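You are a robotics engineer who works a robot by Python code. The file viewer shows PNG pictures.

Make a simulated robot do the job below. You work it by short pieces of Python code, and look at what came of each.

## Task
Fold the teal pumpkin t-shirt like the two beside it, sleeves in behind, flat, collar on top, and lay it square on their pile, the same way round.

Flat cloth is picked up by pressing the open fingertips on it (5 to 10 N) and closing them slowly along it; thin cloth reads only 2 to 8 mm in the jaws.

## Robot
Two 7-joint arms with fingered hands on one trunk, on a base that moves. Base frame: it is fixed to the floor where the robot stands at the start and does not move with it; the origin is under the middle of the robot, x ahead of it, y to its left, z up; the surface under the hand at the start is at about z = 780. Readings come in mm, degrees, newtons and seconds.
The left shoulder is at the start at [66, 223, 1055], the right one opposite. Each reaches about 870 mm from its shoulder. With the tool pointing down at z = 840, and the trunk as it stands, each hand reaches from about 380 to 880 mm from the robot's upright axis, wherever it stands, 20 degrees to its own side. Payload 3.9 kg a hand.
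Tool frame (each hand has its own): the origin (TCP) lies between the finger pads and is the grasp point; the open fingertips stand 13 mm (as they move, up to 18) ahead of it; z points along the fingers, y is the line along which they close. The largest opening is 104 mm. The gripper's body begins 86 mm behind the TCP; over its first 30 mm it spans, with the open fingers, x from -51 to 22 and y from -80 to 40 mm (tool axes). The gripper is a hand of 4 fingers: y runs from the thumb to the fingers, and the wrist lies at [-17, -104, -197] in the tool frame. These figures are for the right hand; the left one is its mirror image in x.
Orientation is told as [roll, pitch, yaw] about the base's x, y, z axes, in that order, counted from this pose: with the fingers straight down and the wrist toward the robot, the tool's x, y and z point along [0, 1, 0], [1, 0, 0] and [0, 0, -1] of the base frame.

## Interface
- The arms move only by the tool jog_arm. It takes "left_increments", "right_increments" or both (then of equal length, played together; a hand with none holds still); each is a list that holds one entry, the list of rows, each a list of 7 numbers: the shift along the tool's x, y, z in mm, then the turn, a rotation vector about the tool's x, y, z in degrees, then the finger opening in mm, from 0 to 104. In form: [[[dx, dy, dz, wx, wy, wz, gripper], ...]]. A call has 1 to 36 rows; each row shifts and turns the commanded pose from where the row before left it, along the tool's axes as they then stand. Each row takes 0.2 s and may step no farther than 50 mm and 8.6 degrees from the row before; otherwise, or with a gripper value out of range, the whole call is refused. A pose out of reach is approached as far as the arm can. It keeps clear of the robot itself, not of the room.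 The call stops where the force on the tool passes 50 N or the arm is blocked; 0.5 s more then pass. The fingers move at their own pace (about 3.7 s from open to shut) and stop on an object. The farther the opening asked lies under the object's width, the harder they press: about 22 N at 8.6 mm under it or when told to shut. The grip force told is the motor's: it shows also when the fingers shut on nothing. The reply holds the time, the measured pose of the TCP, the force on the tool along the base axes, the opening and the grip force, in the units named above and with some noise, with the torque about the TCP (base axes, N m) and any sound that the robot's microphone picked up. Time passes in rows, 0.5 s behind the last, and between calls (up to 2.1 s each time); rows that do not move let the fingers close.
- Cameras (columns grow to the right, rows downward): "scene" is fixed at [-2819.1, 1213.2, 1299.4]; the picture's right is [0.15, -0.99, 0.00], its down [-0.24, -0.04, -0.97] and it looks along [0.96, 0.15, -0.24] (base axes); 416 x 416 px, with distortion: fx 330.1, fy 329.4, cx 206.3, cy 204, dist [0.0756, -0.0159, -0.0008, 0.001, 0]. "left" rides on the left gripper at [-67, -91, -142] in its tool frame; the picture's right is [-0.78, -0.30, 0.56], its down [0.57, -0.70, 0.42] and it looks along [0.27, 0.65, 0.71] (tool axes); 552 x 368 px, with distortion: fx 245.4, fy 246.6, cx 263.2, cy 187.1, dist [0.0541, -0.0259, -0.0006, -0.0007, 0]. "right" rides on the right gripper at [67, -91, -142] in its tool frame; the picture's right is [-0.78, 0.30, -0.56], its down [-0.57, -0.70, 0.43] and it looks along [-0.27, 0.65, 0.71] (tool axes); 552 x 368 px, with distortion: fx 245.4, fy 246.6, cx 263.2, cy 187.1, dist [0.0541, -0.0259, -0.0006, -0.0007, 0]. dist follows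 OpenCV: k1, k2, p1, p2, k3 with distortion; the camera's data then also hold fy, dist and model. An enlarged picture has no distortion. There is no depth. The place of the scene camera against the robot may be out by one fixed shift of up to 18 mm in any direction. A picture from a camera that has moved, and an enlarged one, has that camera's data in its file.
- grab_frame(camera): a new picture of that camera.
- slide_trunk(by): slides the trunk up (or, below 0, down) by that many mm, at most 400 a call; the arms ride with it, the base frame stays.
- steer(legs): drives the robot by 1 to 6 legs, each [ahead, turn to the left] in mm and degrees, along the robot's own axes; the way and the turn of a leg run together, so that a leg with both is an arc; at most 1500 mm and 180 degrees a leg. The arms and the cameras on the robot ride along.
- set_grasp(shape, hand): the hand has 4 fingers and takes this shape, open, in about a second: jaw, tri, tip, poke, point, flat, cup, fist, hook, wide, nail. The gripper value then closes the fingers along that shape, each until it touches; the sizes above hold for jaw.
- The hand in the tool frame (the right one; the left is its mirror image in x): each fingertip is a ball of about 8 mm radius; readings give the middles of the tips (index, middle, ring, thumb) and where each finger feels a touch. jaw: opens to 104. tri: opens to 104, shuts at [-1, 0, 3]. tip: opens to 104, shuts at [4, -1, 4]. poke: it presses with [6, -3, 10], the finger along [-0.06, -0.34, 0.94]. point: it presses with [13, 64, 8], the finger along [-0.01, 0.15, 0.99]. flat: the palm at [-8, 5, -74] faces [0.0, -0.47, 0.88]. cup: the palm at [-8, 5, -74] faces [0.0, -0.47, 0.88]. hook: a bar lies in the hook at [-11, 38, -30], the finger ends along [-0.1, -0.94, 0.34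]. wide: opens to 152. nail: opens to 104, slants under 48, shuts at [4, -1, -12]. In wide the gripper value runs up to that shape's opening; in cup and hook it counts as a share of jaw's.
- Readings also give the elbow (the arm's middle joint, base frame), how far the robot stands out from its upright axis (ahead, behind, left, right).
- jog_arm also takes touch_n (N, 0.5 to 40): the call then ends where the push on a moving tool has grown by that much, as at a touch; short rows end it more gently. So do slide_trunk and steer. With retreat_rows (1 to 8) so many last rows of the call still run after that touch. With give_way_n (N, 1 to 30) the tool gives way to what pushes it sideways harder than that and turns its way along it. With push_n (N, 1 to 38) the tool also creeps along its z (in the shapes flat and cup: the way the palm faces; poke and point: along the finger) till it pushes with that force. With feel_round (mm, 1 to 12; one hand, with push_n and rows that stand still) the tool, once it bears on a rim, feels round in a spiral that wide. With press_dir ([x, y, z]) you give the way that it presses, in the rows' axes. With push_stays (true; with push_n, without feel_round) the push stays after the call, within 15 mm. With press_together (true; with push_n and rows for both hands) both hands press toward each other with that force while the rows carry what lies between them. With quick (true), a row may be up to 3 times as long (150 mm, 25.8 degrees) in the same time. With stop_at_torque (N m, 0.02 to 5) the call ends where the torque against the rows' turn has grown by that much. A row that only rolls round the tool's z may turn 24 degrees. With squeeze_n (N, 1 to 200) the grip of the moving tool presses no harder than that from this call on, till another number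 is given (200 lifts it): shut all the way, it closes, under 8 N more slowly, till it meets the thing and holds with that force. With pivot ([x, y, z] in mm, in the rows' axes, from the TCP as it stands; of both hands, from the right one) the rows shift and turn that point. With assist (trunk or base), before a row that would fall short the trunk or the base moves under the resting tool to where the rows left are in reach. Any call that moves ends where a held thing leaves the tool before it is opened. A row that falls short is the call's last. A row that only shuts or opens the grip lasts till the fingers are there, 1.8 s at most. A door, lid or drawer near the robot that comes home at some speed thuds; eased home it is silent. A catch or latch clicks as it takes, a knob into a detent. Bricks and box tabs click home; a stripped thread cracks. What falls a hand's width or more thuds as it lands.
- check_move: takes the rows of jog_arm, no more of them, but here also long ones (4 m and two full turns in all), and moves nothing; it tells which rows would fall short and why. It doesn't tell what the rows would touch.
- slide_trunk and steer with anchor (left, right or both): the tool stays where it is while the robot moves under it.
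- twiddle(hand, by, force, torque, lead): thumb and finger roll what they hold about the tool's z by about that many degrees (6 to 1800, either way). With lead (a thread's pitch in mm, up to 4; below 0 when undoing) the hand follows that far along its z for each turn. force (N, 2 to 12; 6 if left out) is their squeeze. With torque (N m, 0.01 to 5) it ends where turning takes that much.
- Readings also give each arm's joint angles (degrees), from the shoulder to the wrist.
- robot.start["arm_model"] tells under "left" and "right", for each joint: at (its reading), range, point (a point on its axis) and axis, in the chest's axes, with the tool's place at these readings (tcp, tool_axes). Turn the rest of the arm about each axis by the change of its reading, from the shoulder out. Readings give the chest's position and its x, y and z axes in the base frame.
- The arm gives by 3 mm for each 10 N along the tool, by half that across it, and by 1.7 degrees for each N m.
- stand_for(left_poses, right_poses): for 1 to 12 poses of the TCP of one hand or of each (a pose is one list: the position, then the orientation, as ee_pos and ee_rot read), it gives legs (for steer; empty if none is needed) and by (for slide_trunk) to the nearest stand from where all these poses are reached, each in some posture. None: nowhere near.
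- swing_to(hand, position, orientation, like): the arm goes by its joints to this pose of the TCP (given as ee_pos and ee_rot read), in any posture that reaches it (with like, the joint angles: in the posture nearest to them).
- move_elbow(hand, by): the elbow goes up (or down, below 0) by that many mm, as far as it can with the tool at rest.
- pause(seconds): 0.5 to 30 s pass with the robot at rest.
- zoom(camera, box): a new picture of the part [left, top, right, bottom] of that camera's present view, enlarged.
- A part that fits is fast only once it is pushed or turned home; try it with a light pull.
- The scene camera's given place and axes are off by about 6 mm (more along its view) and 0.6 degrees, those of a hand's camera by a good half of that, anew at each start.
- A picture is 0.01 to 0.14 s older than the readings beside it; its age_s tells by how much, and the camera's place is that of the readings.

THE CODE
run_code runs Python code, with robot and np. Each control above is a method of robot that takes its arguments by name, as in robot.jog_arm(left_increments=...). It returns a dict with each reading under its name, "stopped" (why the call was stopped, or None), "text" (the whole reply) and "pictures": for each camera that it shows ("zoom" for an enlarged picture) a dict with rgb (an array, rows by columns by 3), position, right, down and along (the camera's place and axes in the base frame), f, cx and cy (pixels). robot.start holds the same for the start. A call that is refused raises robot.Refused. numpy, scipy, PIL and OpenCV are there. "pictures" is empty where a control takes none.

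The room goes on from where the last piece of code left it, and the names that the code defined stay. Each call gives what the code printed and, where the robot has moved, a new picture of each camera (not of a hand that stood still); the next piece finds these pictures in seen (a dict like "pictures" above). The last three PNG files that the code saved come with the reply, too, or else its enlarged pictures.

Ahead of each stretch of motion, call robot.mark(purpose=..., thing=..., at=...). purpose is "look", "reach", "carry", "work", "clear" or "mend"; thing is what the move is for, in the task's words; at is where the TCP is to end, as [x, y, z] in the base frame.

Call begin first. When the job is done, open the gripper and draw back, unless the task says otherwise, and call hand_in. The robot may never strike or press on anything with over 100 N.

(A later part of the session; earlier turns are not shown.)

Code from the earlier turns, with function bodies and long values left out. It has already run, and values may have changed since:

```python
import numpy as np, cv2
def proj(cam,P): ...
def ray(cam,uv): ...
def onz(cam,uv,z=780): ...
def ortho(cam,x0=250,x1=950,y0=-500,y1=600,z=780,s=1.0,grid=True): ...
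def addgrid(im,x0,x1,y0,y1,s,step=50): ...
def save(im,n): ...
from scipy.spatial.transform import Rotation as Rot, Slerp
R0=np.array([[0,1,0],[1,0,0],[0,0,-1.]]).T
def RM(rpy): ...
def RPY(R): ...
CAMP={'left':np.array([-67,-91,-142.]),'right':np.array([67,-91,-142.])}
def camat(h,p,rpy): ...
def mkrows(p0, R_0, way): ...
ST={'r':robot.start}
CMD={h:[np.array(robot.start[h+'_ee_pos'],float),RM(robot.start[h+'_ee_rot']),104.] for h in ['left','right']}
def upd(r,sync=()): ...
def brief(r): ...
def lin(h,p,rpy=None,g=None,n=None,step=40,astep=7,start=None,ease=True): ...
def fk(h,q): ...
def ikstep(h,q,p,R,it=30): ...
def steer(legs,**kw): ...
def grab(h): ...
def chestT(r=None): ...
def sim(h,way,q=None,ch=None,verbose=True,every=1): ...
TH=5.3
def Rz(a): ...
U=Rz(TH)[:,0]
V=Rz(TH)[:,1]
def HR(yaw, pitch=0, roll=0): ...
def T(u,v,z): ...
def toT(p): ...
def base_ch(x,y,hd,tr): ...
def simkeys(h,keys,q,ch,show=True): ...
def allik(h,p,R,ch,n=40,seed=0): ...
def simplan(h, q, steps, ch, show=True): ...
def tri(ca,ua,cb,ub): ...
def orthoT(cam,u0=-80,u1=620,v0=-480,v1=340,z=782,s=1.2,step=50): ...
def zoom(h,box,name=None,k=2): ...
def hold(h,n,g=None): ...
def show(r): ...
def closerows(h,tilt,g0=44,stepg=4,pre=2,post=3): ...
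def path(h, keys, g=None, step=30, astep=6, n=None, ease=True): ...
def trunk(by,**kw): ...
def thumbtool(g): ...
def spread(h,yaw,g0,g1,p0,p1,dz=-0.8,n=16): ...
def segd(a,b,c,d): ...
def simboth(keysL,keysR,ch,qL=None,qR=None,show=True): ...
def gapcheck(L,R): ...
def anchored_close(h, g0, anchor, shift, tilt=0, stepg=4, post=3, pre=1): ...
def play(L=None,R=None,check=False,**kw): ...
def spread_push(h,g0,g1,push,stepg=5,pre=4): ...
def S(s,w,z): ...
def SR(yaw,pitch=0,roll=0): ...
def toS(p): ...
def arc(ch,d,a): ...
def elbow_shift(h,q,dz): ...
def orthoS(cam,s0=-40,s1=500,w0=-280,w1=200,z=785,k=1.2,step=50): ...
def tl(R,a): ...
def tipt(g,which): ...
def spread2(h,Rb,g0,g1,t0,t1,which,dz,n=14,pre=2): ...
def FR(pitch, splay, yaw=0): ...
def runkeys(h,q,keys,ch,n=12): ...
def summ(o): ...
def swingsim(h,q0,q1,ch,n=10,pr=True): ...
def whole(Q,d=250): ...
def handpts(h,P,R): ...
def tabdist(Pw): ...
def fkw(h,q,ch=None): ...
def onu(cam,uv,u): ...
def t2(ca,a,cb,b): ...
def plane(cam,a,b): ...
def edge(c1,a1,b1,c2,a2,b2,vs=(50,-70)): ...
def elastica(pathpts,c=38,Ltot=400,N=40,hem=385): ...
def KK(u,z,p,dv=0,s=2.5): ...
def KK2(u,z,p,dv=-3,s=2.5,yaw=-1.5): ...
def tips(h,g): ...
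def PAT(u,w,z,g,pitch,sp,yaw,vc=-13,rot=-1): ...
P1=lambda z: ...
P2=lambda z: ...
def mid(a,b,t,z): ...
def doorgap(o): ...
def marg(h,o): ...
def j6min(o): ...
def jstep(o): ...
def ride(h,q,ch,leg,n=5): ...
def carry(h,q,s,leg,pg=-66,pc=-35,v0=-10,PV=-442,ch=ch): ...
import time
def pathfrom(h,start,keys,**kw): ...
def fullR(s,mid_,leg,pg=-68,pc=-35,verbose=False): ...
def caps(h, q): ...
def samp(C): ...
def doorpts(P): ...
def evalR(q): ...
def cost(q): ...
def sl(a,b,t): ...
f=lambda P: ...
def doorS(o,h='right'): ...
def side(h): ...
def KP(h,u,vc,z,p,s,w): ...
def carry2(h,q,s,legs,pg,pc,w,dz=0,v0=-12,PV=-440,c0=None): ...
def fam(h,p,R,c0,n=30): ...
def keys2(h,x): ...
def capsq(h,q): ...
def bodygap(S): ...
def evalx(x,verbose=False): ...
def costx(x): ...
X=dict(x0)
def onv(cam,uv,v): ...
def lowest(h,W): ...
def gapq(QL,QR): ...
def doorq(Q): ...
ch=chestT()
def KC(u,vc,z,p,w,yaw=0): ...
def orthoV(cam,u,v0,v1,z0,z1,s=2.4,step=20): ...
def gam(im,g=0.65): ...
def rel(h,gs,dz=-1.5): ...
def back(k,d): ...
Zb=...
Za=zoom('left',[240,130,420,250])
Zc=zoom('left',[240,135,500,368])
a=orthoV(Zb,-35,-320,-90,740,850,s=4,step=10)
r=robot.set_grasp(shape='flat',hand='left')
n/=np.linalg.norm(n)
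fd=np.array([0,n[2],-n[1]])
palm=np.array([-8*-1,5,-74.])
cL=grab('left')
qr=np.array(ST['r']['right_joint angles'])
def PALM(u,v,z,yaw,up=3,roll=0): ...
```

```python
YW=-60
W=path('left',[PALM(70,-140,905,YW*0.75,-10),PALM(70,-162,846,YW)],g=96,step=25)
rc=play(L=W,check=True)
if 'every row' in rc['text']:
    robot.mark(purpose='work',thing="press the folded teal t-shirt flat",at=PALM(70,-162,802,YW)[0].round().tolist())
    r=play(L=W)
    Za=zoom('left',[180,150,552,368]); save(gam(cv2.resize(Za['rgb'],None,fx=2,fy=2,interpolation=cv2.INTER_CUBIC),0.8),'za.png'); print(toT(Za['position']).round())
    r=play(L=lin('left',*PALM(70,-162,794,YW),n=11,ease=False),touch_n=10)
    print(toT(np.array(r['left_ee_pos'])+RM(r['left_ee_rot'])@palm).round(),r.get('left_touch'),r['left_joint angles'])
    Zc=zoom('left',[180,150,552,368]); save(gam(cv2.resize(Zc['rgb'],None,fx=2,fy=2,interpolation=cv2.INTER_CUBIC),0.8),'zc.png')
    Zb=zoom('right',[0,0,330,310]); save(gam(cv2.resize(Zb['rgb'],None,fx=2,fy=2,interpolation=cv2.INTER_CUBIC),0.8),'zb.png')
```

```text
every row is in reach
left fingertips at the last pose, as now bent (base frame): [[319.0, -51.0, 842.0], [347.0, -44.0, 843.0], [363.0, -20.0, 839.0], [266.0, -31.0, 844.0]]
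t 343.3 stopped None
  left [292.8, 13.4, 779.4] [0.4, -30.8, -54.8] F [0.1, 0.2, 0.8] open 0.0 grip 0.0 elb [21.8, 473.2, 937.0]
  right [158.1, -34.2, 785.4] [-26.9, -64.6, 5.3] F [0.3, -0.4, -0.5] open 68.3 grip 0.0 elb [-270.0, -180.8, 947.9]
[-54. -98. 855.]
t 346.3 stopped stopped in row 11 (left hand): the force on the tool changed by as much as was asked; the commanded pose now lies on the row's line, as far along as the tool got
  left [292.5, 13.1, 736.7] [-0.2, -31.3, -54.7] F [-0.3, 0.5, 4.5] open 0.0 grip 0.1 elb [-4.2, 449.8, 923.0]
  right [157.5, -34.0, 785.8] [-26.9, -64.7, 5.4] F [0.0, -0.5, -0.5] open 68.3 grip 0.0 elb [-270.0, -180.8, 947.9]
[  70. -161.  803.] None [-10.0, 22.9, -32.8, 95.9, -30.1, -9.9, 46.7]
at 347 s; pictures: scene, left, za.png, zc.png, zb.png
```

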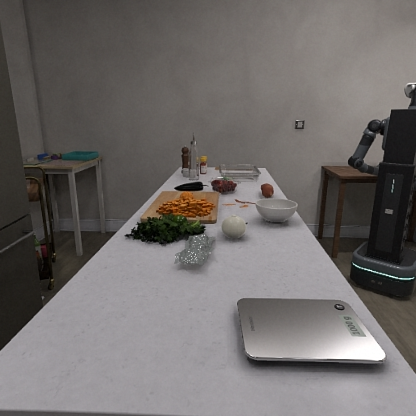

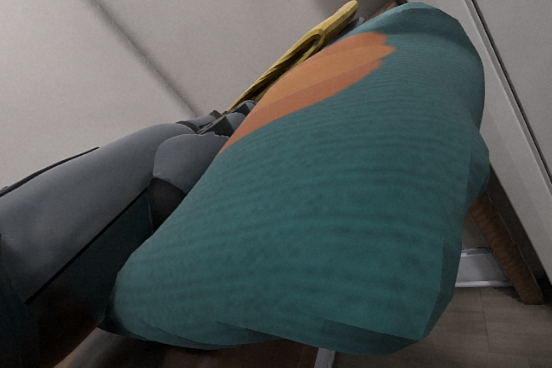

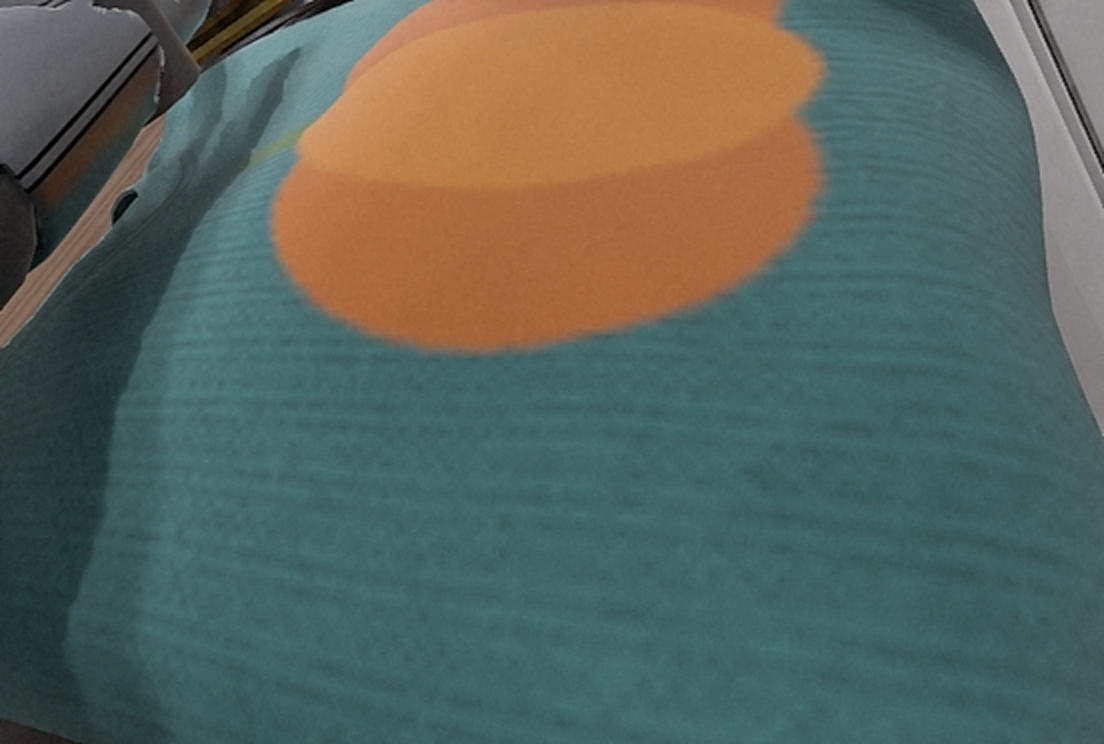

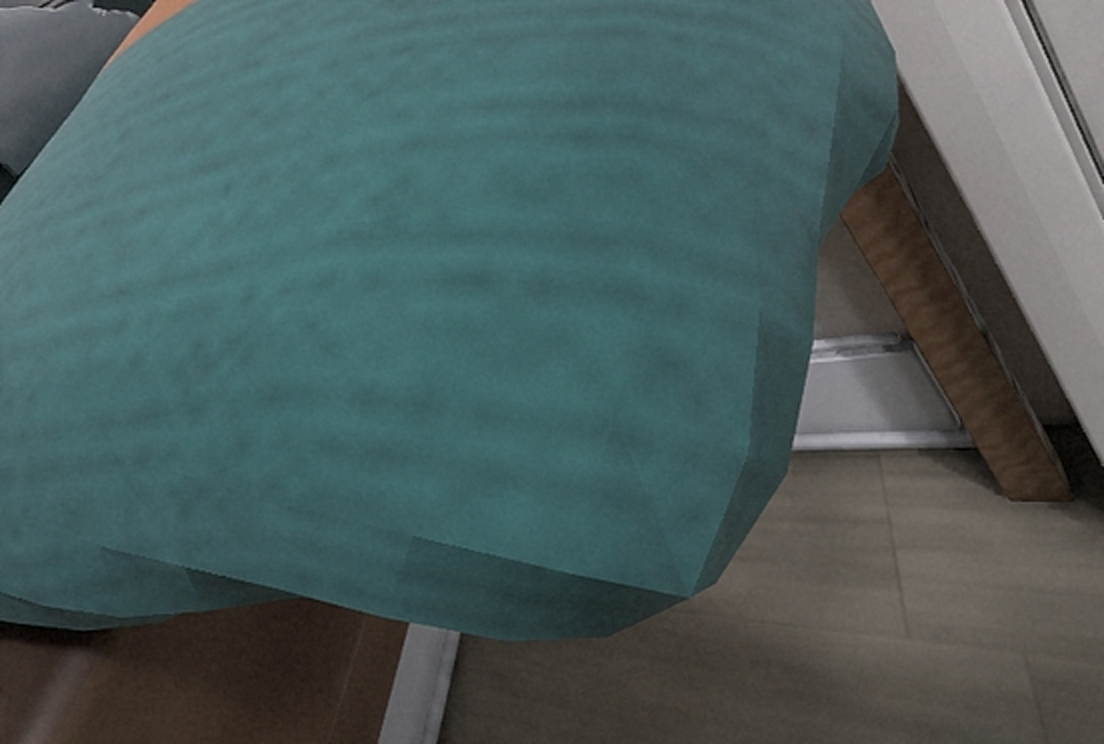

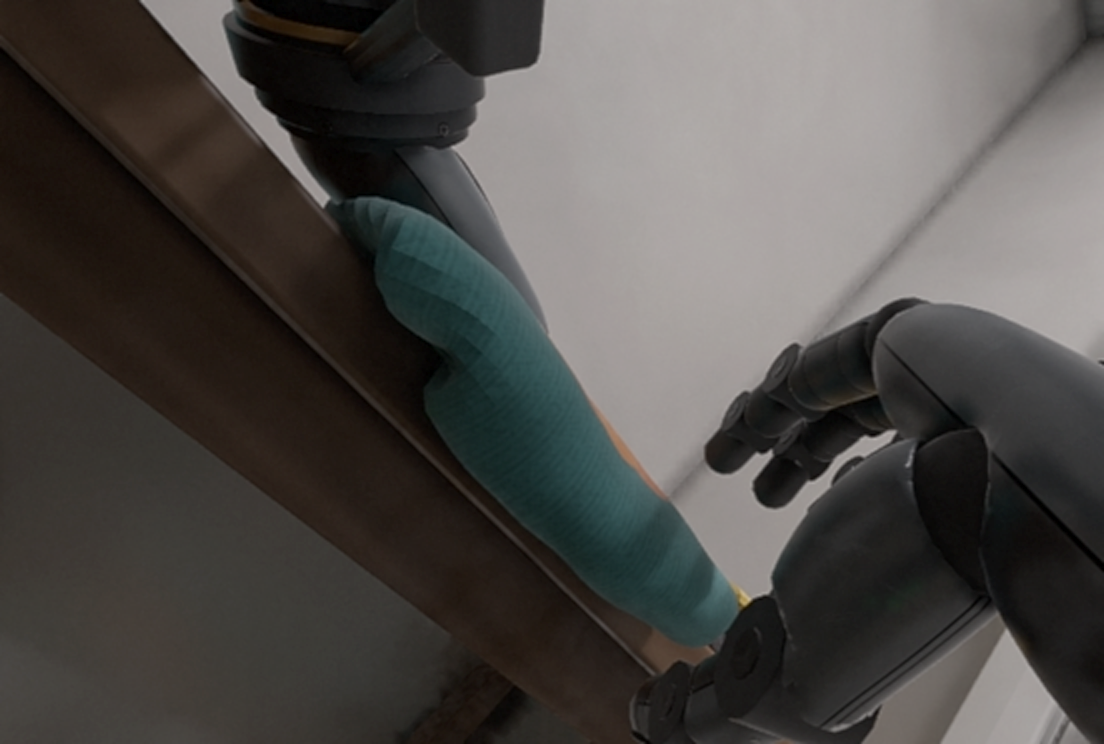

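```python
ql=np.array(ST['r']['left_joint angles'])
p,R,_=CMD['left']; CMD['left'][2]=96
kmid=(T(10,-130,885),FR(-25,-35,-12))
W=path('left',[(p+[0,0,50],R),kmid],g=96,step=24)
GL=(T(-11,-147,790),FR(-62,-48)); PL=back(GL,72); PL=(PL[0]-8*U,PL[1])
W2=pathfrom('left',W[-1],[(T(-62,-98,850),FR(-48,-45,-3)),PL],g=90,step=24)
o=sim('left',W+W2+lin('left',*GL,start=W2[-1],n=4),verbose=False); Q=[a[0] for a in o]
print(len(W),len(W2),summ(o),'marg %.0f'%marg('left',o),Q[len(W)-1].round(),Q[-1].round(),'step %.0f'%jstep(o),'gap %.0f'%gapq(Q,[qr]*len(Q)))
print([(toT(p+R@[0,-55,3]).round().astype(int).tolist()) for p,R,g in W2])
rc=play(L=W+W2,check=True)
```

```text
11 8 err 23 j1 -66 j2min -21 j4 89..131 j6 -27..56 j7 16..66 elb y 320..476 z 928 marg 0 [-41.   5. -33. 131. -42. -26.  64.] [-41. -21. -17.  89. -21.  50.  16.] step 18 gap -2
[[-50, -117, 854], [-66, -111, 847], [-81, -106, 837], [-92, -101, 822], [-98, -98, 803], [-96, -95, 780], [-92, -94, 758], [-88, -93, 740]]
every row is in reach
left fingertips at the last pose, as now bent (base frame): [[158.0, 112.0, 886.0], [183.0, 129.0, 884.0], [192.0, 152.0, 868.0], [111.0, 108.0, 866.0]]
at 347 s; pictures: scene
```

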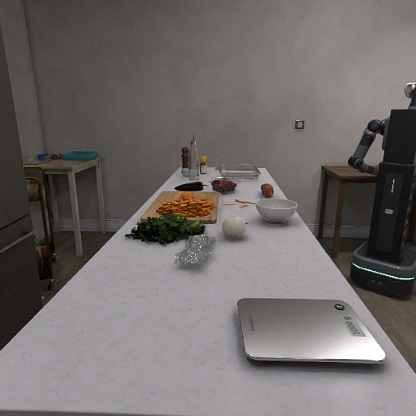

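```python
rng=np.random.default_rng(5); out=[]; t0=time.time(); p,R,_=CMD['left']
def mk(m):
    k1=(T(m[0],m[1],m[2]),FR(m[3],m[4],m[5])); k2=(T(m[6],m[7],m[8]),FR(m[9],m[10],0))
    W=path('left',[(p+[0,0,45],R),k1],g=96,step=24); W2=pathfrom('left',W[-1],[k2,PL],g=90,step=24); return W,W2
def ev(m):
    W,W2=mk(m); o=sim('left',W+W2+lin('left',*GL,start=W2[-1],n=3),verbose=False); Q=np.array([a[0] for a in o])
    th=min(tabdist(np.array([p+R@[0,-55,3]]))-0 for p,R,g in W2[:-2]); 
    pk=min(np.hypot(max(0,-50-toT(p+R@[0,-55,3])[0]),max(0,(p+R@[0,-55,3])[2]-815)) for p,R,g in W2)
    sc=5*max(a[1] for a in o)+3*max(0,12-marg('left',o))+1.0*abs(Q[-1][1]-38)+1.0*abs(Q[-1][5]+75)+0.03*np.abs(np.diff(Q,axis=0)).sum()+2*max(0,22-pk)+max(0,jstep(o)-16)+1.0*(len(W)+len(W2))
    return sc,Q,o
lo=np.array([0,-170,865,-35,-55,-40,-90,-120,835,-58,-55]); hi=np.array([90,-80,930,0,-15,15,-40,-60,900,-30,-30])
m=(lo+hi)/2; fm=ev(m)[0]
while time.time()-t0<25:
    y=np.clip(m+rng.normal(0,0.2,11)*(hi-lo)*(rng.random(11)<0.4),lo,hi); fy=ev(y)[0]
    if fy<fm: m,fm=y,fy
sc,Q,o=ev(m); W,W2=mk(m); print(round(sc),m.round(),len(W),len(W2),summ(o),'marg %.0f step %.0f'%(marg('left',o),jstep(o)),Q[len(W)-1].round(),Q[-1].round(),'gap %.0f'%gapq(Q,[qr]*len(Q)))
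_,o2=runkeys('left',Q[-1],keys2('left',X)[2:],ch,n=5); print('carry',summ(o2),marg('left',o2))
```

```text
209 [ 90. -80. 891. -35. -55. -40. -62. -87. 835. -58. -55.] 12 11 err 0 j1 -54 j2min -11 j4 92..124 j6 -17..53 j7 6..73 elb y 361..587 z 927 marg 12 step 9 [-18.  60. -26. 111.   9.  28.  73.] [-39. -11. -25.  92.  -5.  46.   6.] gap -2
carry err 0 j1 -47 j2min -23 j4 61..133 j6 -50..42 j7 6..153 elb y 189..361 z 905 0.0
at 347 s; pictures: none, as the robot has not moved
```

```python
lo=np.array([20,-170,865,-35,-45,-20,-90,-130,835,-58,-55]); hi=np.array([130,-80,930,10,-5,25,-20,-60,900,-25,-20])
best_=None
for m in ([80,-140,895,-10,-15,5,-45,-110,870,-42,-30],[100,-140,880,-20,-15,10,-40,-120,860,-50,-28],[65,-125,905,0,-20,0,-40,-105,885,-30,-30]):
    m=np.array(m,float); fm=ev(m)[0]; t0=time.time()
    while time.time()-t0<9:
        y=np.clip(m+rng.normal(0,0.15,11)*(hi-lo)*(rng.random(11)<0.4),lo,hi); fy=ev(y)[0]
        if fy<fm: m,fm=y,fy
    sc,Q,o=ev(m); W,W2=mk(m); print(round(sc),m.round(),len(W),len(W2),summ(o),'marg %.0f step %.0f'%(marg('left',o),jstep(o)),Q[len(W)-1].round(),Q[-1].round(),'gap %.0f'%gapq(Q,[qr]*len(Q)))
    _,o2=runkeys('left',Q[-1],keys2('left',X)[2:],ch,n=5); print('   carry',summ(o2),marg('left',o2))
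    if best_ is None or sc<best_[0]: best_=(sc,m)
```

```text
42 [  35. -163.  897.  -13.   -5.  -19.  -90. -130.  877.  -43.  -20.] 11 13 err 0 j1 -23 j2min 10 j4 85..128 j6 -82..-12 j7 48..159 elb y 385..519 z 907 marg 13 step 10 [ -6.  10. -41. 127. -36. -82.  55.] [  -2.   36.  -63.   85. -108.  -75.  159.] gap -2
   carry err 0 j1 -7 j2min 12 j4 60..130 j6 -75..-53 j7 117..158 elb y 278..541 z 940 14.036933145564092
42 [  39. -170.  865.  -11.   -7.  -20.  -90. -130.  896.  -45.  -20.] 11 14 err 0 j1 -23 j2min 12 j4 85..126 j6 -81..-12 j7 48..159 elb y 395..521 z 909 marg 13 step 10 [ -7.  12. -40. 123. -31. -78.  57.] [  -2.   36.  -63.   85. -108.  -75.  159.] gap -2
   carry err 0 j1 -7 j2min 12 j4 60..130 j6 -75..-53 j7 117..158 elb y 278..541 z 939 14.039620008883674
45 [  49. -112.  894.   -7.   -5.   -8.  -74. -130.  858.  -37.  -20.] 13 14 err 0 j1 -22 j2min 11 j4 85..131 j6 -92..-12 j7 48..159 elb y 392..517 z 908 marg 13 step 9 [ -8.  11. -36. 130. -32. -92.  57.] [  -2.   36.  -63.   85. -108.  -75.  159.] gap -2
   carry err 0 j1 -6 j2min 12 j4 60..130 j6 -75..-53 j7 117..158 elb y 277..541 z 940 14.030351813378388
at 347 s; pictures: none, as the robot has not moved
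```

```python
m=np.array([50,-115,897,-7,-6,-8,-70,-118,868,-37,-21.]); sc,Q,o=ev(m); W,W2=mk(m); nn=len(W)+len(W2)
print(Q[-1].round(),marg('left',o),'gap',gapq(Q[:nn],[qr]*nn).round()); print([(toT(p+R@[0,-58,3]).round().astype(int).tolist()) for p,R,g in W2])
if Q[-1][5]<-60 and gapq(Q[:nn],[qr]*nn)>8:
    robot.mark(purpose='reach',thing="folded teal t-shirt's left corner",at=PL[0].round().tolist())
    r=play(L=W); print(r['left_joint angles'])
    cL=grab('left'); cLtop=cL; save(orthoT(cL,-80,280,-560,-70,805,2.0,step=20),'p.png'); print(toT(cL['position']).round())
```

```text
[  -3.   35.  -62.   85. -110.  -74.  160.] 12.351413398262963 gap 23.0
[[-21, -109, 882], [-39, -111, 876], [-58, -113, 868], [-77, -115, 860], [-94, -117, 850], [-108, -119, 839], [-117, -118, 827], [-121, -115, 814], [-120, -111, 800], [-116, -107, 786], [-109, -103, 772], [-102, -99, 759], [-95, -96, 747], [-89, -93, 738]]
t 350.0 stopped None
  left [255.0, 89.4, 895.6] [-5.7, -7.2, -2.9] F [0.0, 0.1, 0.8] open 0.0 grip 0.0 elb [-15.0, 396.9, 909.2]
  right [158.0, -34.1, 785.4] [-26.9, -64.6, 5.3] F [0.3, -0.6, -0.5] open 68.3 grip 0.1 elb [-270.0, -180.8, 947.9]
[-6.5, 12.8, -36.9, 130.7, -31.0, -92.4, 59.6]
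[ -65. -152. 1032.]
at 350 s; pictures: scene, left, p.png
```

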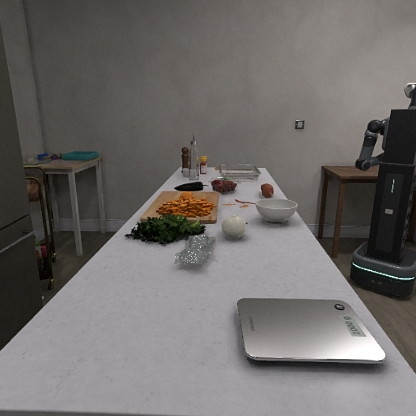

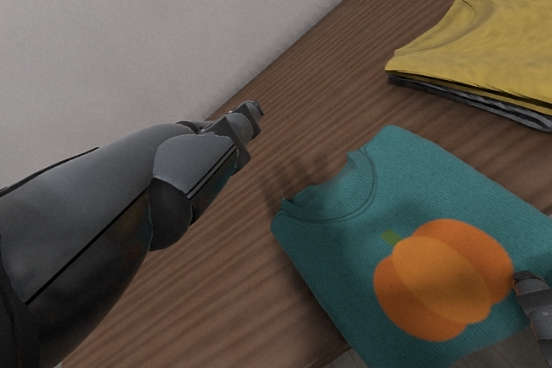

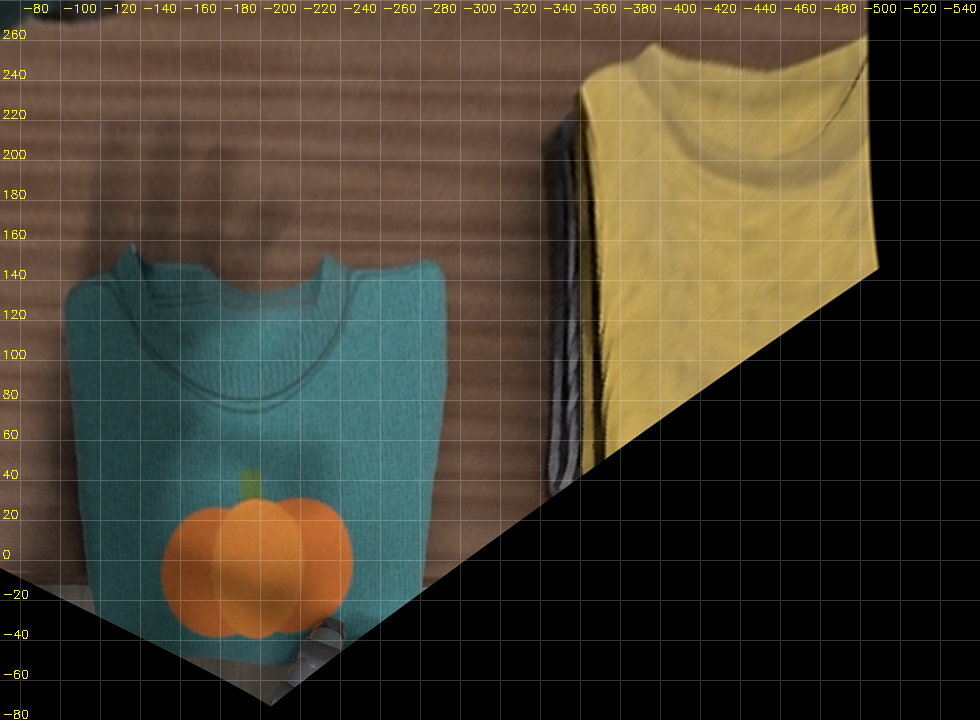

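```python
r=robot.set_grasp(shape='jaw',hand='left'); upd(r); print(r['left_opening'])
GL=(T(-12,-147,789),FR(-62,-48)); GR=(T(-3,-243,791),FR(-62,-27)); PR=back(GR,72); 
WR=hold('right',len(W2)-4,90)+lin('right',*PR,g=90,n=4)
oL=sim('left',W2,verbose=False); oR=sim('right',WR,verbose=False); print('gap',gapq([a[0] for a in oL],[a[0] for a in oR]).round(),oL[-1][0].round(),oR[-1][0].round())
robot.mark(purpose='reach',thing="folded teal t-shirt's two fold corners",at=PL[0].round().tolist())
r=play(L=W2,R=WR); print(r['left_joint angles'],r['right_joint angles'])
Za=zoom('left',[225,170,455,310]); save(gam(cv2.resize(Za['rgb'],None,fx=2,fy=2,interpolation=cv2.INTER_CUBIC),0.8),'za.png')
Zb=zoom('right',[60,70,330,310]); save(gam(cv2.resize(Zb['rgb'],None,fx=2,fy=2,interpolation=cv2.INTER_CUBIC),0.8),'zb.png')
save(gam(np.vstack([orthoV(Za,-42,-320,-80,735,840,s=4,step=10),orthoV(Zb,-33,-320,-80,735,840,s=4,step=10)])),'ab.png')
```

```text
99.0
gap 23.0 [ -10.   41.  -66.   90. -112.  -82.  159.] [ 11.  33. -80.  88. -98. -71. 118.]
t 354.2 stopped None
  left [139.6, 103.8, 788.5] [-47.8, -62.1, 5.2] F [0.0, 0.1, 0.5] open 92.4 grip 0.1 elb [28.1, 511.9, 960.1]
  right [149.4, -12.8, 790.3] [-27.1, -61.7, 5.5] F [0.3, -0.7, -0.6] open 90.1 grip 0.0 elb [-278.0, -175.9, 944.9]
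[-8.8, 40.7, -67.7, 89.4, -111.3, -82.4, 158.5] [11.3, 33.6, -79.8, 87.9, -98.1, -70.7, 117.6]
at 354 s; pictures: scene, right, left, za.png, zb.png, ab.png
```

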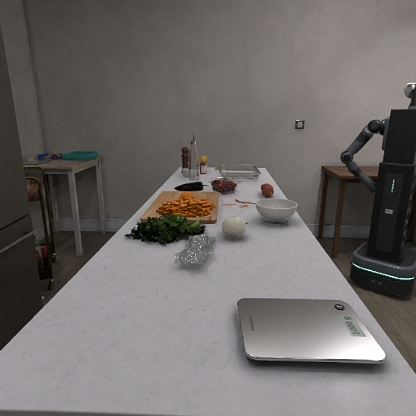

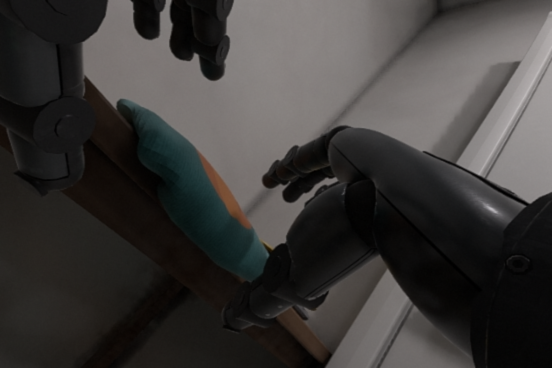

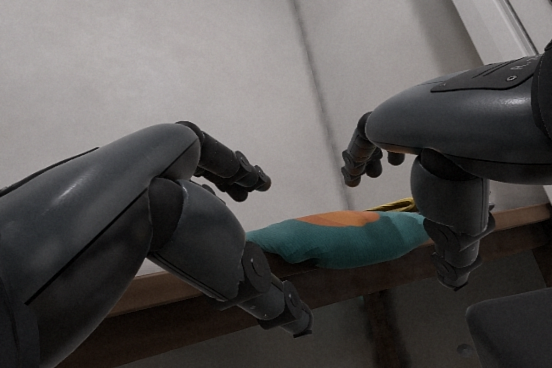

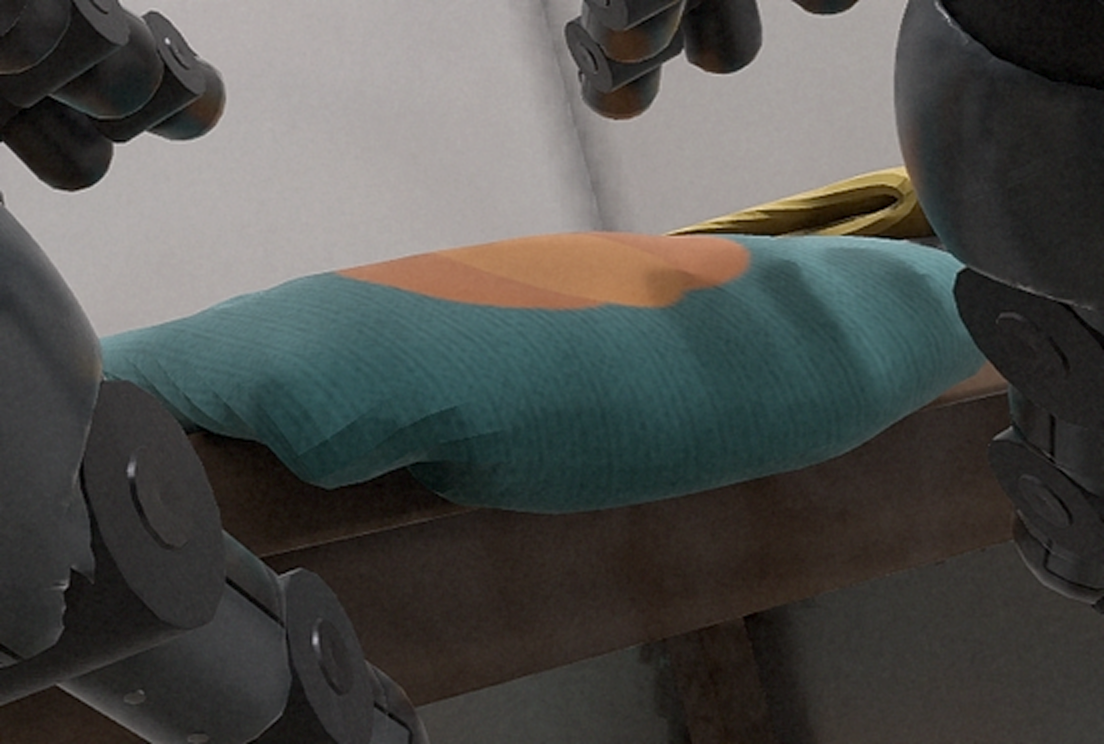

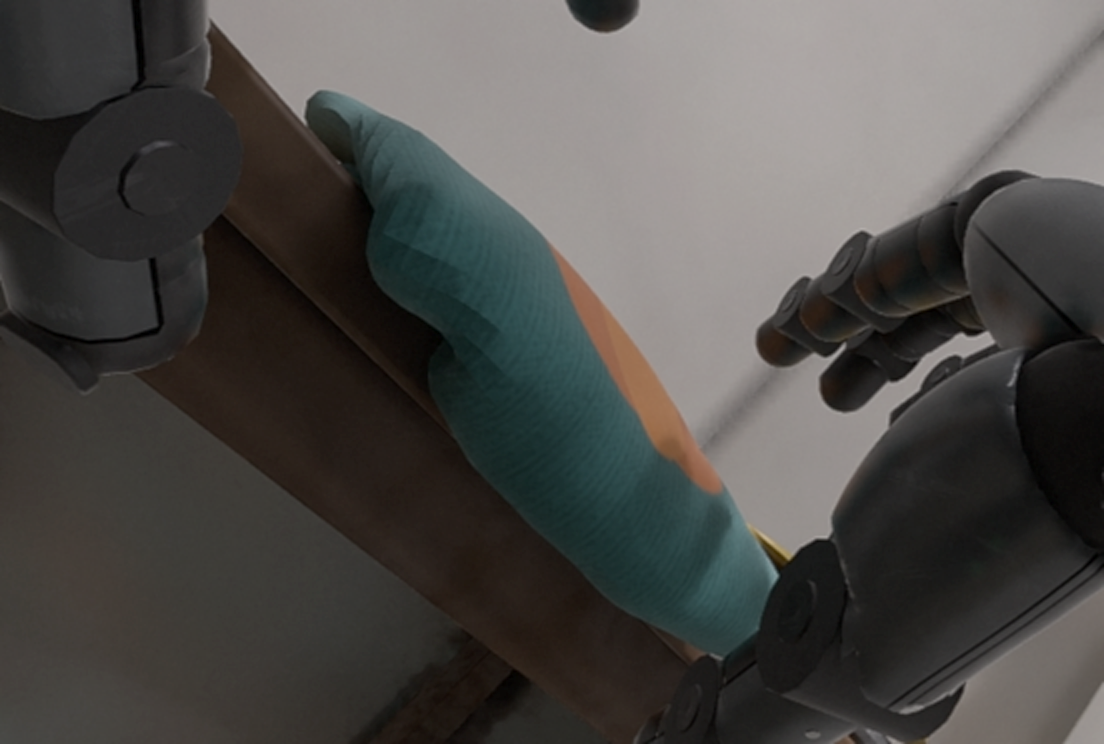

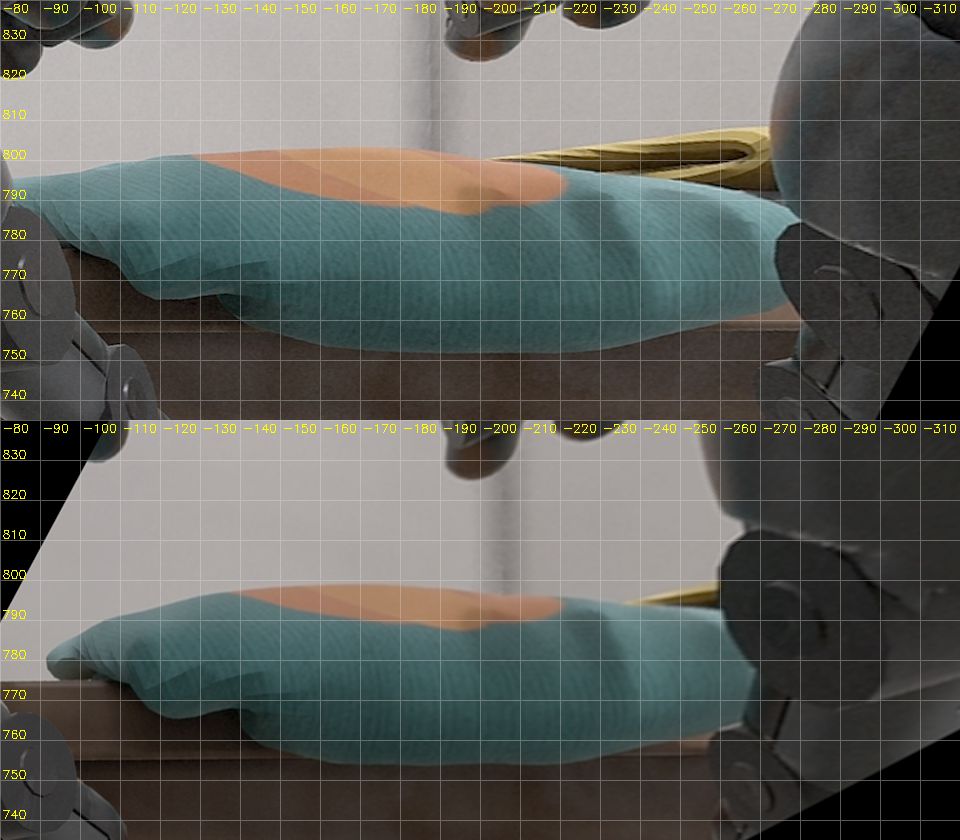

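```python
GL=(T(-12,-146,785),FR(-62,-48)); GR=(T(-3,-244,787),FR(-62,-27))
WL=lin('left',*GL,g=90,n=6); WR=lin('right',*GR,g=90,n=6)
oL=sim('left',WL,verbose=False); oR=sim('right',WR,verbose=False); print('gap',gapq([a[0] for a in oL],[a[0] for a in oR]).round())
rc=play(L=WL,R=WR,check=True)
if 'every row' in rc['text']:
    robot.mark(purpose='reach',thing="folded teal t-shirt's two fold corners",at=GL[0].round().tolist())
    r=play(L=WL,R=WR,touch_n=4)
    if not r['stopped']:
        gs=[82,74,66,58,50,42,35,28,22,16,12,0,0,0,0]
        r=play(L=[(GL[0]+[0,0,5*min(1,(i+1)/6)],GL[1],g) for i,g in enumerate(gs)],R=[(GR[0]+[0,0,4*min(1,(i+1)/6)],GR[1],g) for i,g in enumerate(gs)])
    print(r['left_fingertips'],r['right_fingertips'])
    Za=zoom('left',[200,130,440,300],'za.png'); Zb=zoom('right',[70,40,330,290],'zb.png')
```

```text
gap 11.0
every row is in reach
left fingertips at the last pose, as now bent (base frame): [[217.0, 43.0, 828.0], [230.0, 61.0, 825.0], [242.0, 79.0, 818.0], [174.0, 49.0, 735.0]]
right fingertips at the last pose, as now bent (base frame): [[247.0, -32.0, 828.0], [240.0, -53.0, 833.0], [230.0, -73.0, 840.0], [192.0, -47.0, 737.0]]
t 357.9 stopped None
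  left [196.7, 53.3, 783.3] [-47.4, -62.1, 4.9] F [0.0, 0.2, 0.6] open 92.1 grip 0.0 elb [50.9, 474.9, 945.0]
  right [215.4, -43.6, 785.7] [-27.1, -61.7, 5.5] F [0.0, -0.5, -1.1] open 90.1 grip 0.2 elb [-237.0, -174.9, 945.0]
t 364.6 stopped None
  left [196.6, 53.3, 789.3] [-47.5, -62.3, 5.0] F [0.9, 0.5, 4.3] open 12.2 grip 21.8 elb [52.0, 477.1, 946.0]
  right [215.4, -42.6, 790.6] [-27.2, -61.8, 5.6] F [0.0, 0.0, 0.1] open 12.5 grip 21.4 elb [-238.0, -175.9, 946.0]
[[-7.4, 12.9, 3.4], [11.4, 15.8, 4.6], [31.2, 14.1, -0.2], [-1.0, -7.6, 1.1]] [[8.1, 16.2, 4.6], [-11.2, 15.4, 4.7], [-30.2, 12.2, 1.7], [0.3, -7.3, -0.1]]
at 366 s; pictures: scene, right, left, za.png, zb.png
```

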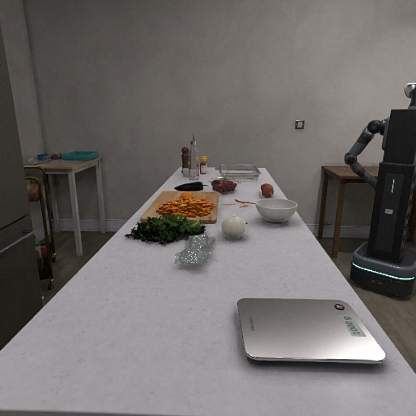

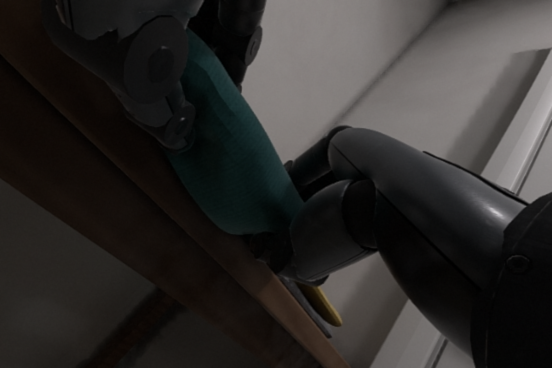

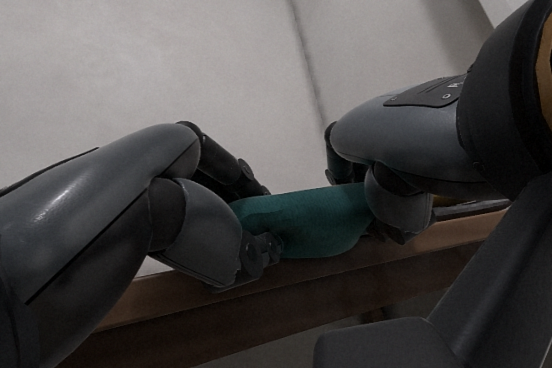

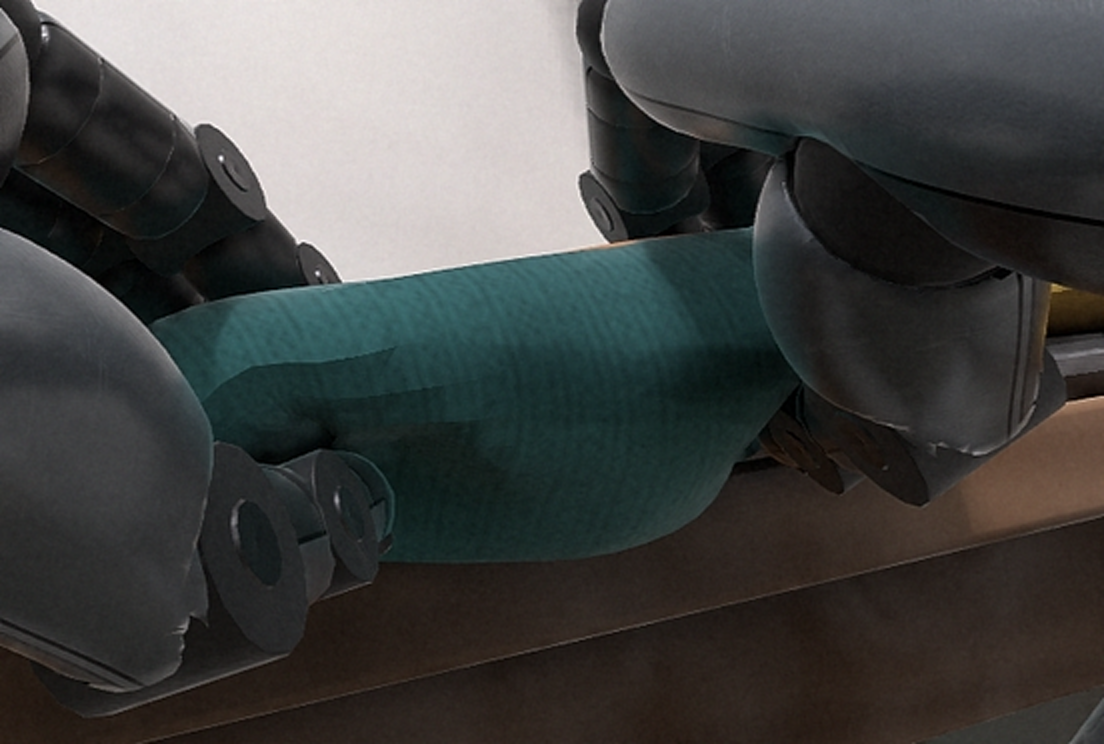

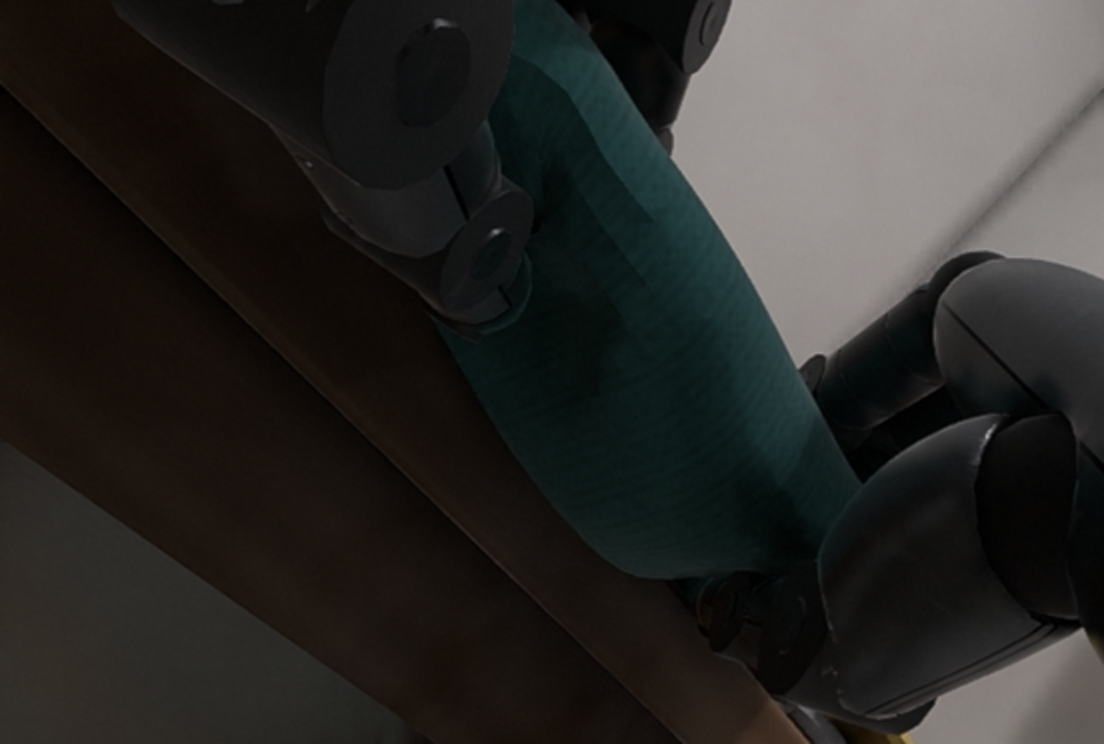

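```python
ch=chestT(); c,A=ch
WW=51.5; VS=-194.5; VP=-437
ks=[KC(-4,VS,822,-59,WW-1),KC(25,VS,880,-51,WW),KC(75,VS-4,955,-42,WW),KC(135,VS-35,1015,-38,WW),KC(205,-330,1028,-38,WW,0.5),KC(255,VP,1018,-38,WW,1)]
WL=path('left',[k[0] for k in ks],g=0,n=34); WR=path('right',[k[1] for k in ks],g=0,n=34)
kl=[KC(250,VP,998,-38,WW,1),KC(226,VP,979,-39,WW,1),KC(178,VP,950,-43,WW,1),KC(128,VP,916,-49,WW,1),KC(90,VP,884,-54,WW,1),KC(72,VP,866,-56,WW,1)]
WL2=pathfrom('left',WL[-1],[k[0] for k in kl],g=0,n=22); WR2=pathfrom('right',WR[-1],[k[1] for k in kl],g=0,n=22)
dirb=-np.cos(np.radians(33))*U+np.sin(np.radians(33))*V
WL3=lin('left',WL2[-1][0]+75*dirb,start=WL2[-1],n=6); WR3=lin('right',WR2[-1][0]+75*dirb,start=WR2[-1],n=6)
oL=sim('left',WL+WL2+WL3,verbose=False); oR=sim('right',WR+WR2+WR3,verbose=False)
print('gap',gapq([a[0] for a in oL],[a[0] for a in oR]).round(),'\n',summ(oL),'\n',summ(oR),'\nmarg',marg('left',oL).round(),marg('right',oR).round(),'door',doorS(oR).round(),'step',jstep(oL).round(),jstep(oR).round(),'body',min(bodygap(capsq('left',a[0])) for a in oL).round(),min(bodygap(capsq('right',a[0])) for a in oR).round())
for i in list(range(28,62,3))+[61]: print(oR[i][0].round(),toT(oR[i][2][3]).round(),toT(oR[i][2][5]).round(),oL[i][0].round())
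rc=play(L=WL,R=WR,check=True)
```

```text
gap 12.0 
 err 0 j1 -5 j2min 14 j4 63..127 j6 -75..-45 j7 121..158 elb y 285..543 z 941 
 err 0 j1 -5 j2min -11 j4 53..107 j6 -64..22 j7 31..119 elb y -202..15 z 910 
marg 14.0 12.0 door 42.0 step 5.0 6.0 body 74.0 21.0
[ 53.  22. -49.  70. -13. -33.  47.] [-298. -375. 1051.] [  45. -365. 1103.] [ 35.  34. -47.  91. -37. -49. 123.]
[ 56.  20. -49.  61. -12. -27.  47.] [-284. -373. 1064.] [  60. -399. 1100.] [ 40.  30. -48.  82. -38. -47. 125.]
[ 58.  19. -48.  54. -13. -22.  48.] [-275. -367. 1068.] [  67. -418. 1090.] [ 42.  27. -49.  75. -40. -45. 128.]
[ 53.  19. -45.  56. -19. -20.  50.] [-289. -365. 1049.] [  53. -418. 1066.] [ 41.  26. -50.  74. -44. -46. 131.]
[ 45.  21. -42.  63. -26. -20.  52.] [-321. -367. 1020.] [  19. -418. 1041.] [ 38.  24. -53.  76. -50. -49. 133.]
[ 36.  20. -35.  68. -37. -16.  55.] [-354. -353.  988.] [ -16. -418. 1012.] [ 36.  23. -56.  76. -56. -52. 136.]
[ 25.  12. -22.  71. -54.  -6.  56.] [-377. -308.  950.] [ -53. -418.  976.] [ 34.  21. -59.  74. -63. -57. 140.]
[ 17.  -1.  -6.  72. -62.   7.  47.] [-380. -241.  927.] [ -86. -418.  940.] [ 33.  19. -63.  71. -70. -61. 143.]
[ 13.  -8.   2.  72. -60.  16.  37.] [-380. -204.  922.] [-112. -418.  906.] [ 32.  16. -66.  67. -74. -64. 146.]
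[ 10. -11.   6.  72. -58.  22.  31.] [-383. -189.  920.] [-130. -418.  882.] [ 32.  14. -69.  63. -77. -67. 148.]
[  2. -10.   2.  80. -60.  21.  34.] [-414. -168.  912.] [-162. -397.  882.] [ 28.  16. -70.  70. -78. -70. 145.]
[ -5. -10.  -1.  87. -62.  22.  36.] [-444. -145.  910.] [-193. -377.  882.] [ 24.  17. -72.  76. -80. -73. 142.]
[ -5. -10.  -1.  87. -62.  22.  36.] [-444. -145.  910.] [-193. -377.  882.] [ 24.  17. -72.  76. -80. -73. 142.]
every row is in reach
left fingertips at the last pose, as now bent (base frame): [[493.0, -169.0, 1026.0], [501.0, -155.0, 1015.0], [506.0, -138.0, 1006.0], [478.0, -163.0, 1010.0]]
right fingertips at the last pose, as now bent (base frame): [[521.0, -254.0, 1019.0], [518.0, -272.0, 1026.0], [509.0, -288.0, 1032.0], [501.0, -262.0, 1011.0]]
at 369 s; pictures: scene
```

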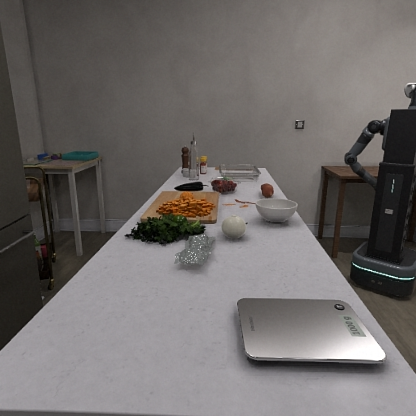

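```python
for pc_,pe in ((-32,-44),(-35,-47),(-38,-50)):
    ks=[KC(-4,VS,822,-59,WW-1),KC(25,VS,880,-51,WW),KC(75,VS-4,955,-42,WW),KC(135,VS-35,1015,(pc_-38)/2,WW),KC(205,-330,1028,pc_,WW,0.5),KC(255,VP,1018,pc_,WW,1)]
    WL=path('left',[k[0] for k in ks],g=0,n=34); WR=path('right',[k[1] for k in ks],g=0,n=34)
    pp=lambda t: pc_+(pe-pc_)*t
    kl=[KC(250,VP,998,pp(0),WW,1),KC(226,VP,979,pp(0.05),WW,1),KC(178,VP,950,pp(0.2),WW,1),KC(128,VP,916,pp(0.5),WW,1),KC(90,VP,883,pp(0.8),WW,1),KC(71,VP,860,pe,WW,1)]
    WL2=pathfrom('left',WL[-1],[k[0] for k in kl],g=0,n=22); WR2=pathfrom('right',WR[-1],[k[1] for k in kl],g=0,n=22)
    WL3=lin('left',WL2[-1][0]+75*dirb+[0,0,15],start=WL2[-1],n=6); WR3=lin('right',WR2[-1][0]+75*dirb+[0,0,15],start=WR2[-1],n=6)
    oL=sim('left',WL+WL2+WL3,verbose=False); oR=sim('right',WR+WR2+WR3,verbose=False)
    print(pc_,pe,'gap',gapq([a[0] for a in oL],[a[0] for a in oR]).round(),'marg',marg('left',oL).round(),marg('right',oR).round(),'door',doorS(oR).round(),'step',jstep(oR).round(),'body',min(bodygap(capsq('right',a[0])) for a in oR).round())
    for i in (33,43,49,55,61): print('   ',oR[i][0].round(),toT(oR[i][2][3]).round(),toT(oR[i][2][5]).round())
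```

```text
-32 -44 gap 12.0 marg 14.0 34.0 door 34.0 step 6.0 body 80.0
    [ 62.  19. -50.  55.   3. -28.  34.] [-266. -371. 1086.] [  77. -417. 1118.]
    [ 42.  26. -44.  73. -13. -27.  41.] [-350. -382. 1015.] [  -7. -417. 1040.]
    [ 24.  24. -34.  80. -32. -17.  46.] [-416. -348.  961.] [ -78. -418.  977.]
    [ 11.  11. -18.  78. -48.  -2.  43.] [-435. -272.  921.] [-123. -418.  919.]
    [ -1.  19. -23.  97. -47.  -8.  46.] [-511. -265.  918.] [-186. -377.  934.]
-35 -47 gap 12.0 marg 14.0 27.0 door 36.0 step 6.0 body 80.0
    [ 60.  19. -50.  55.  -3. -25.  40.] [-271. -371. 1079.] [  72. -418. 1108.]
    [ 40.  25. -43.  72. -21. -23.  47.] [-354. -376. 1007.] [ -11. -418. 1030.]
    [ 22.  21. -29.  78. -41. -12.  51.] [-414. -331.  950.] [ -82. -418.  967.]
    [ 10.   4. -10.  76. -54.   5.  42.] [-422. -243.  916.] [-126. -418.  908.]
    [ -3.  12. -18.  94. -55.  -1.  48.] [-501. -233.  910.] [-189. -377.  923.]
-38 -50 gap 12.0 marg 14.0 20.0 door 39.0 step 6.0 body 58.0
    [ 58.  19. -48.  54. -11. -22.  47.] [-274. -369. 1072.] [  68. -418. 1098.]
    [ 38.  23. -40.  70. -30. -20.  53.] [-356. -368.  999.] [ -15. -418. 1019.]
    [ 19.  15. -22.  75. -53.  -6.  55.] [-409. -305.  938.] [ -85. -418.  956.]
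    [ 10.  -3.  -3.  74. -59.  12.  39.] [-405. -216.  915.] [-128. -418.  898.]
    [ -5.   3. -11.  92. -62.   8.  48.] [-482. -196.  905.] [-191. -377.  913.]
at 369 s; pictures: none, as the robot has not moved
```

```python
pc_,pe=-35,-47
ks=[KC(-4,VS,822,-59,WW-1),KC(25,VS,880,-51,WW),KC(75,VS-4,955,-42,WW),KC(135,VS-35,1015,-36.5,WW),KC(205,-330,1028,pc_,WW,0.5),KC(255,VP,1018,pc_,WW,1)]
WL=path('left',[k[0] for k in ks],g=0,n=36); WR=path('right',[k[1] for k in ks],g=0,n=36)
robot.mark(purpose='carry',thing="folded teal t-shirt to the pile",at=WL[-1][0].round().tolist())
r=play(L=WL,R=WR); print(r['left_joint angles'],r['right_joint angles'],toT(np.array(r['right_elbow'])).round())
cL=grab('left'); cR=grab('right')
save(gam(cv2.resize(cL['rgb'],None,fx=2,fy=2,interpolation=cv2.INTER_CUBIC),0.8),'l.png'); save(gam(cv2.resize(cR['rgb'],None,fx=2,fy=2,interpolation=cv2.INTER_CUBIC),0.8),'r.png')
a=orthoV(cL,253,-560,-320,790,1080); b=orthoV(cR,261,-560,-320,790,1080); save(gam(np.hstack([a,b])),'ab.png')
```

```text
t 377.4 stopped None
  left [484.3, -162.1, 1015.3] [-47.5, -35.1, 6.4] F [-0.1, -0.8, 0.3] open 10.2 grip 21.9 elb [206.1, 303.0, 1021.8]
  right [505.9, -261.2, 1014.6] [-26.8, -34.5, 6.3] F [-0.1, 0.8, -1.0] open 10.6 grip 21.7 elb [-37.1, -192.1, 1081.0]
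[43.5, 26.9, -49.1, 76.6, -34.3, -46.9, 124.5] [60.5, 19.0, -50.1, 53.9, -2.4, -25.1, 39.9] [-267. -369. 1081.]
at 378 s; pictures: scene, right, left, l.png, r.png, ab.png
```

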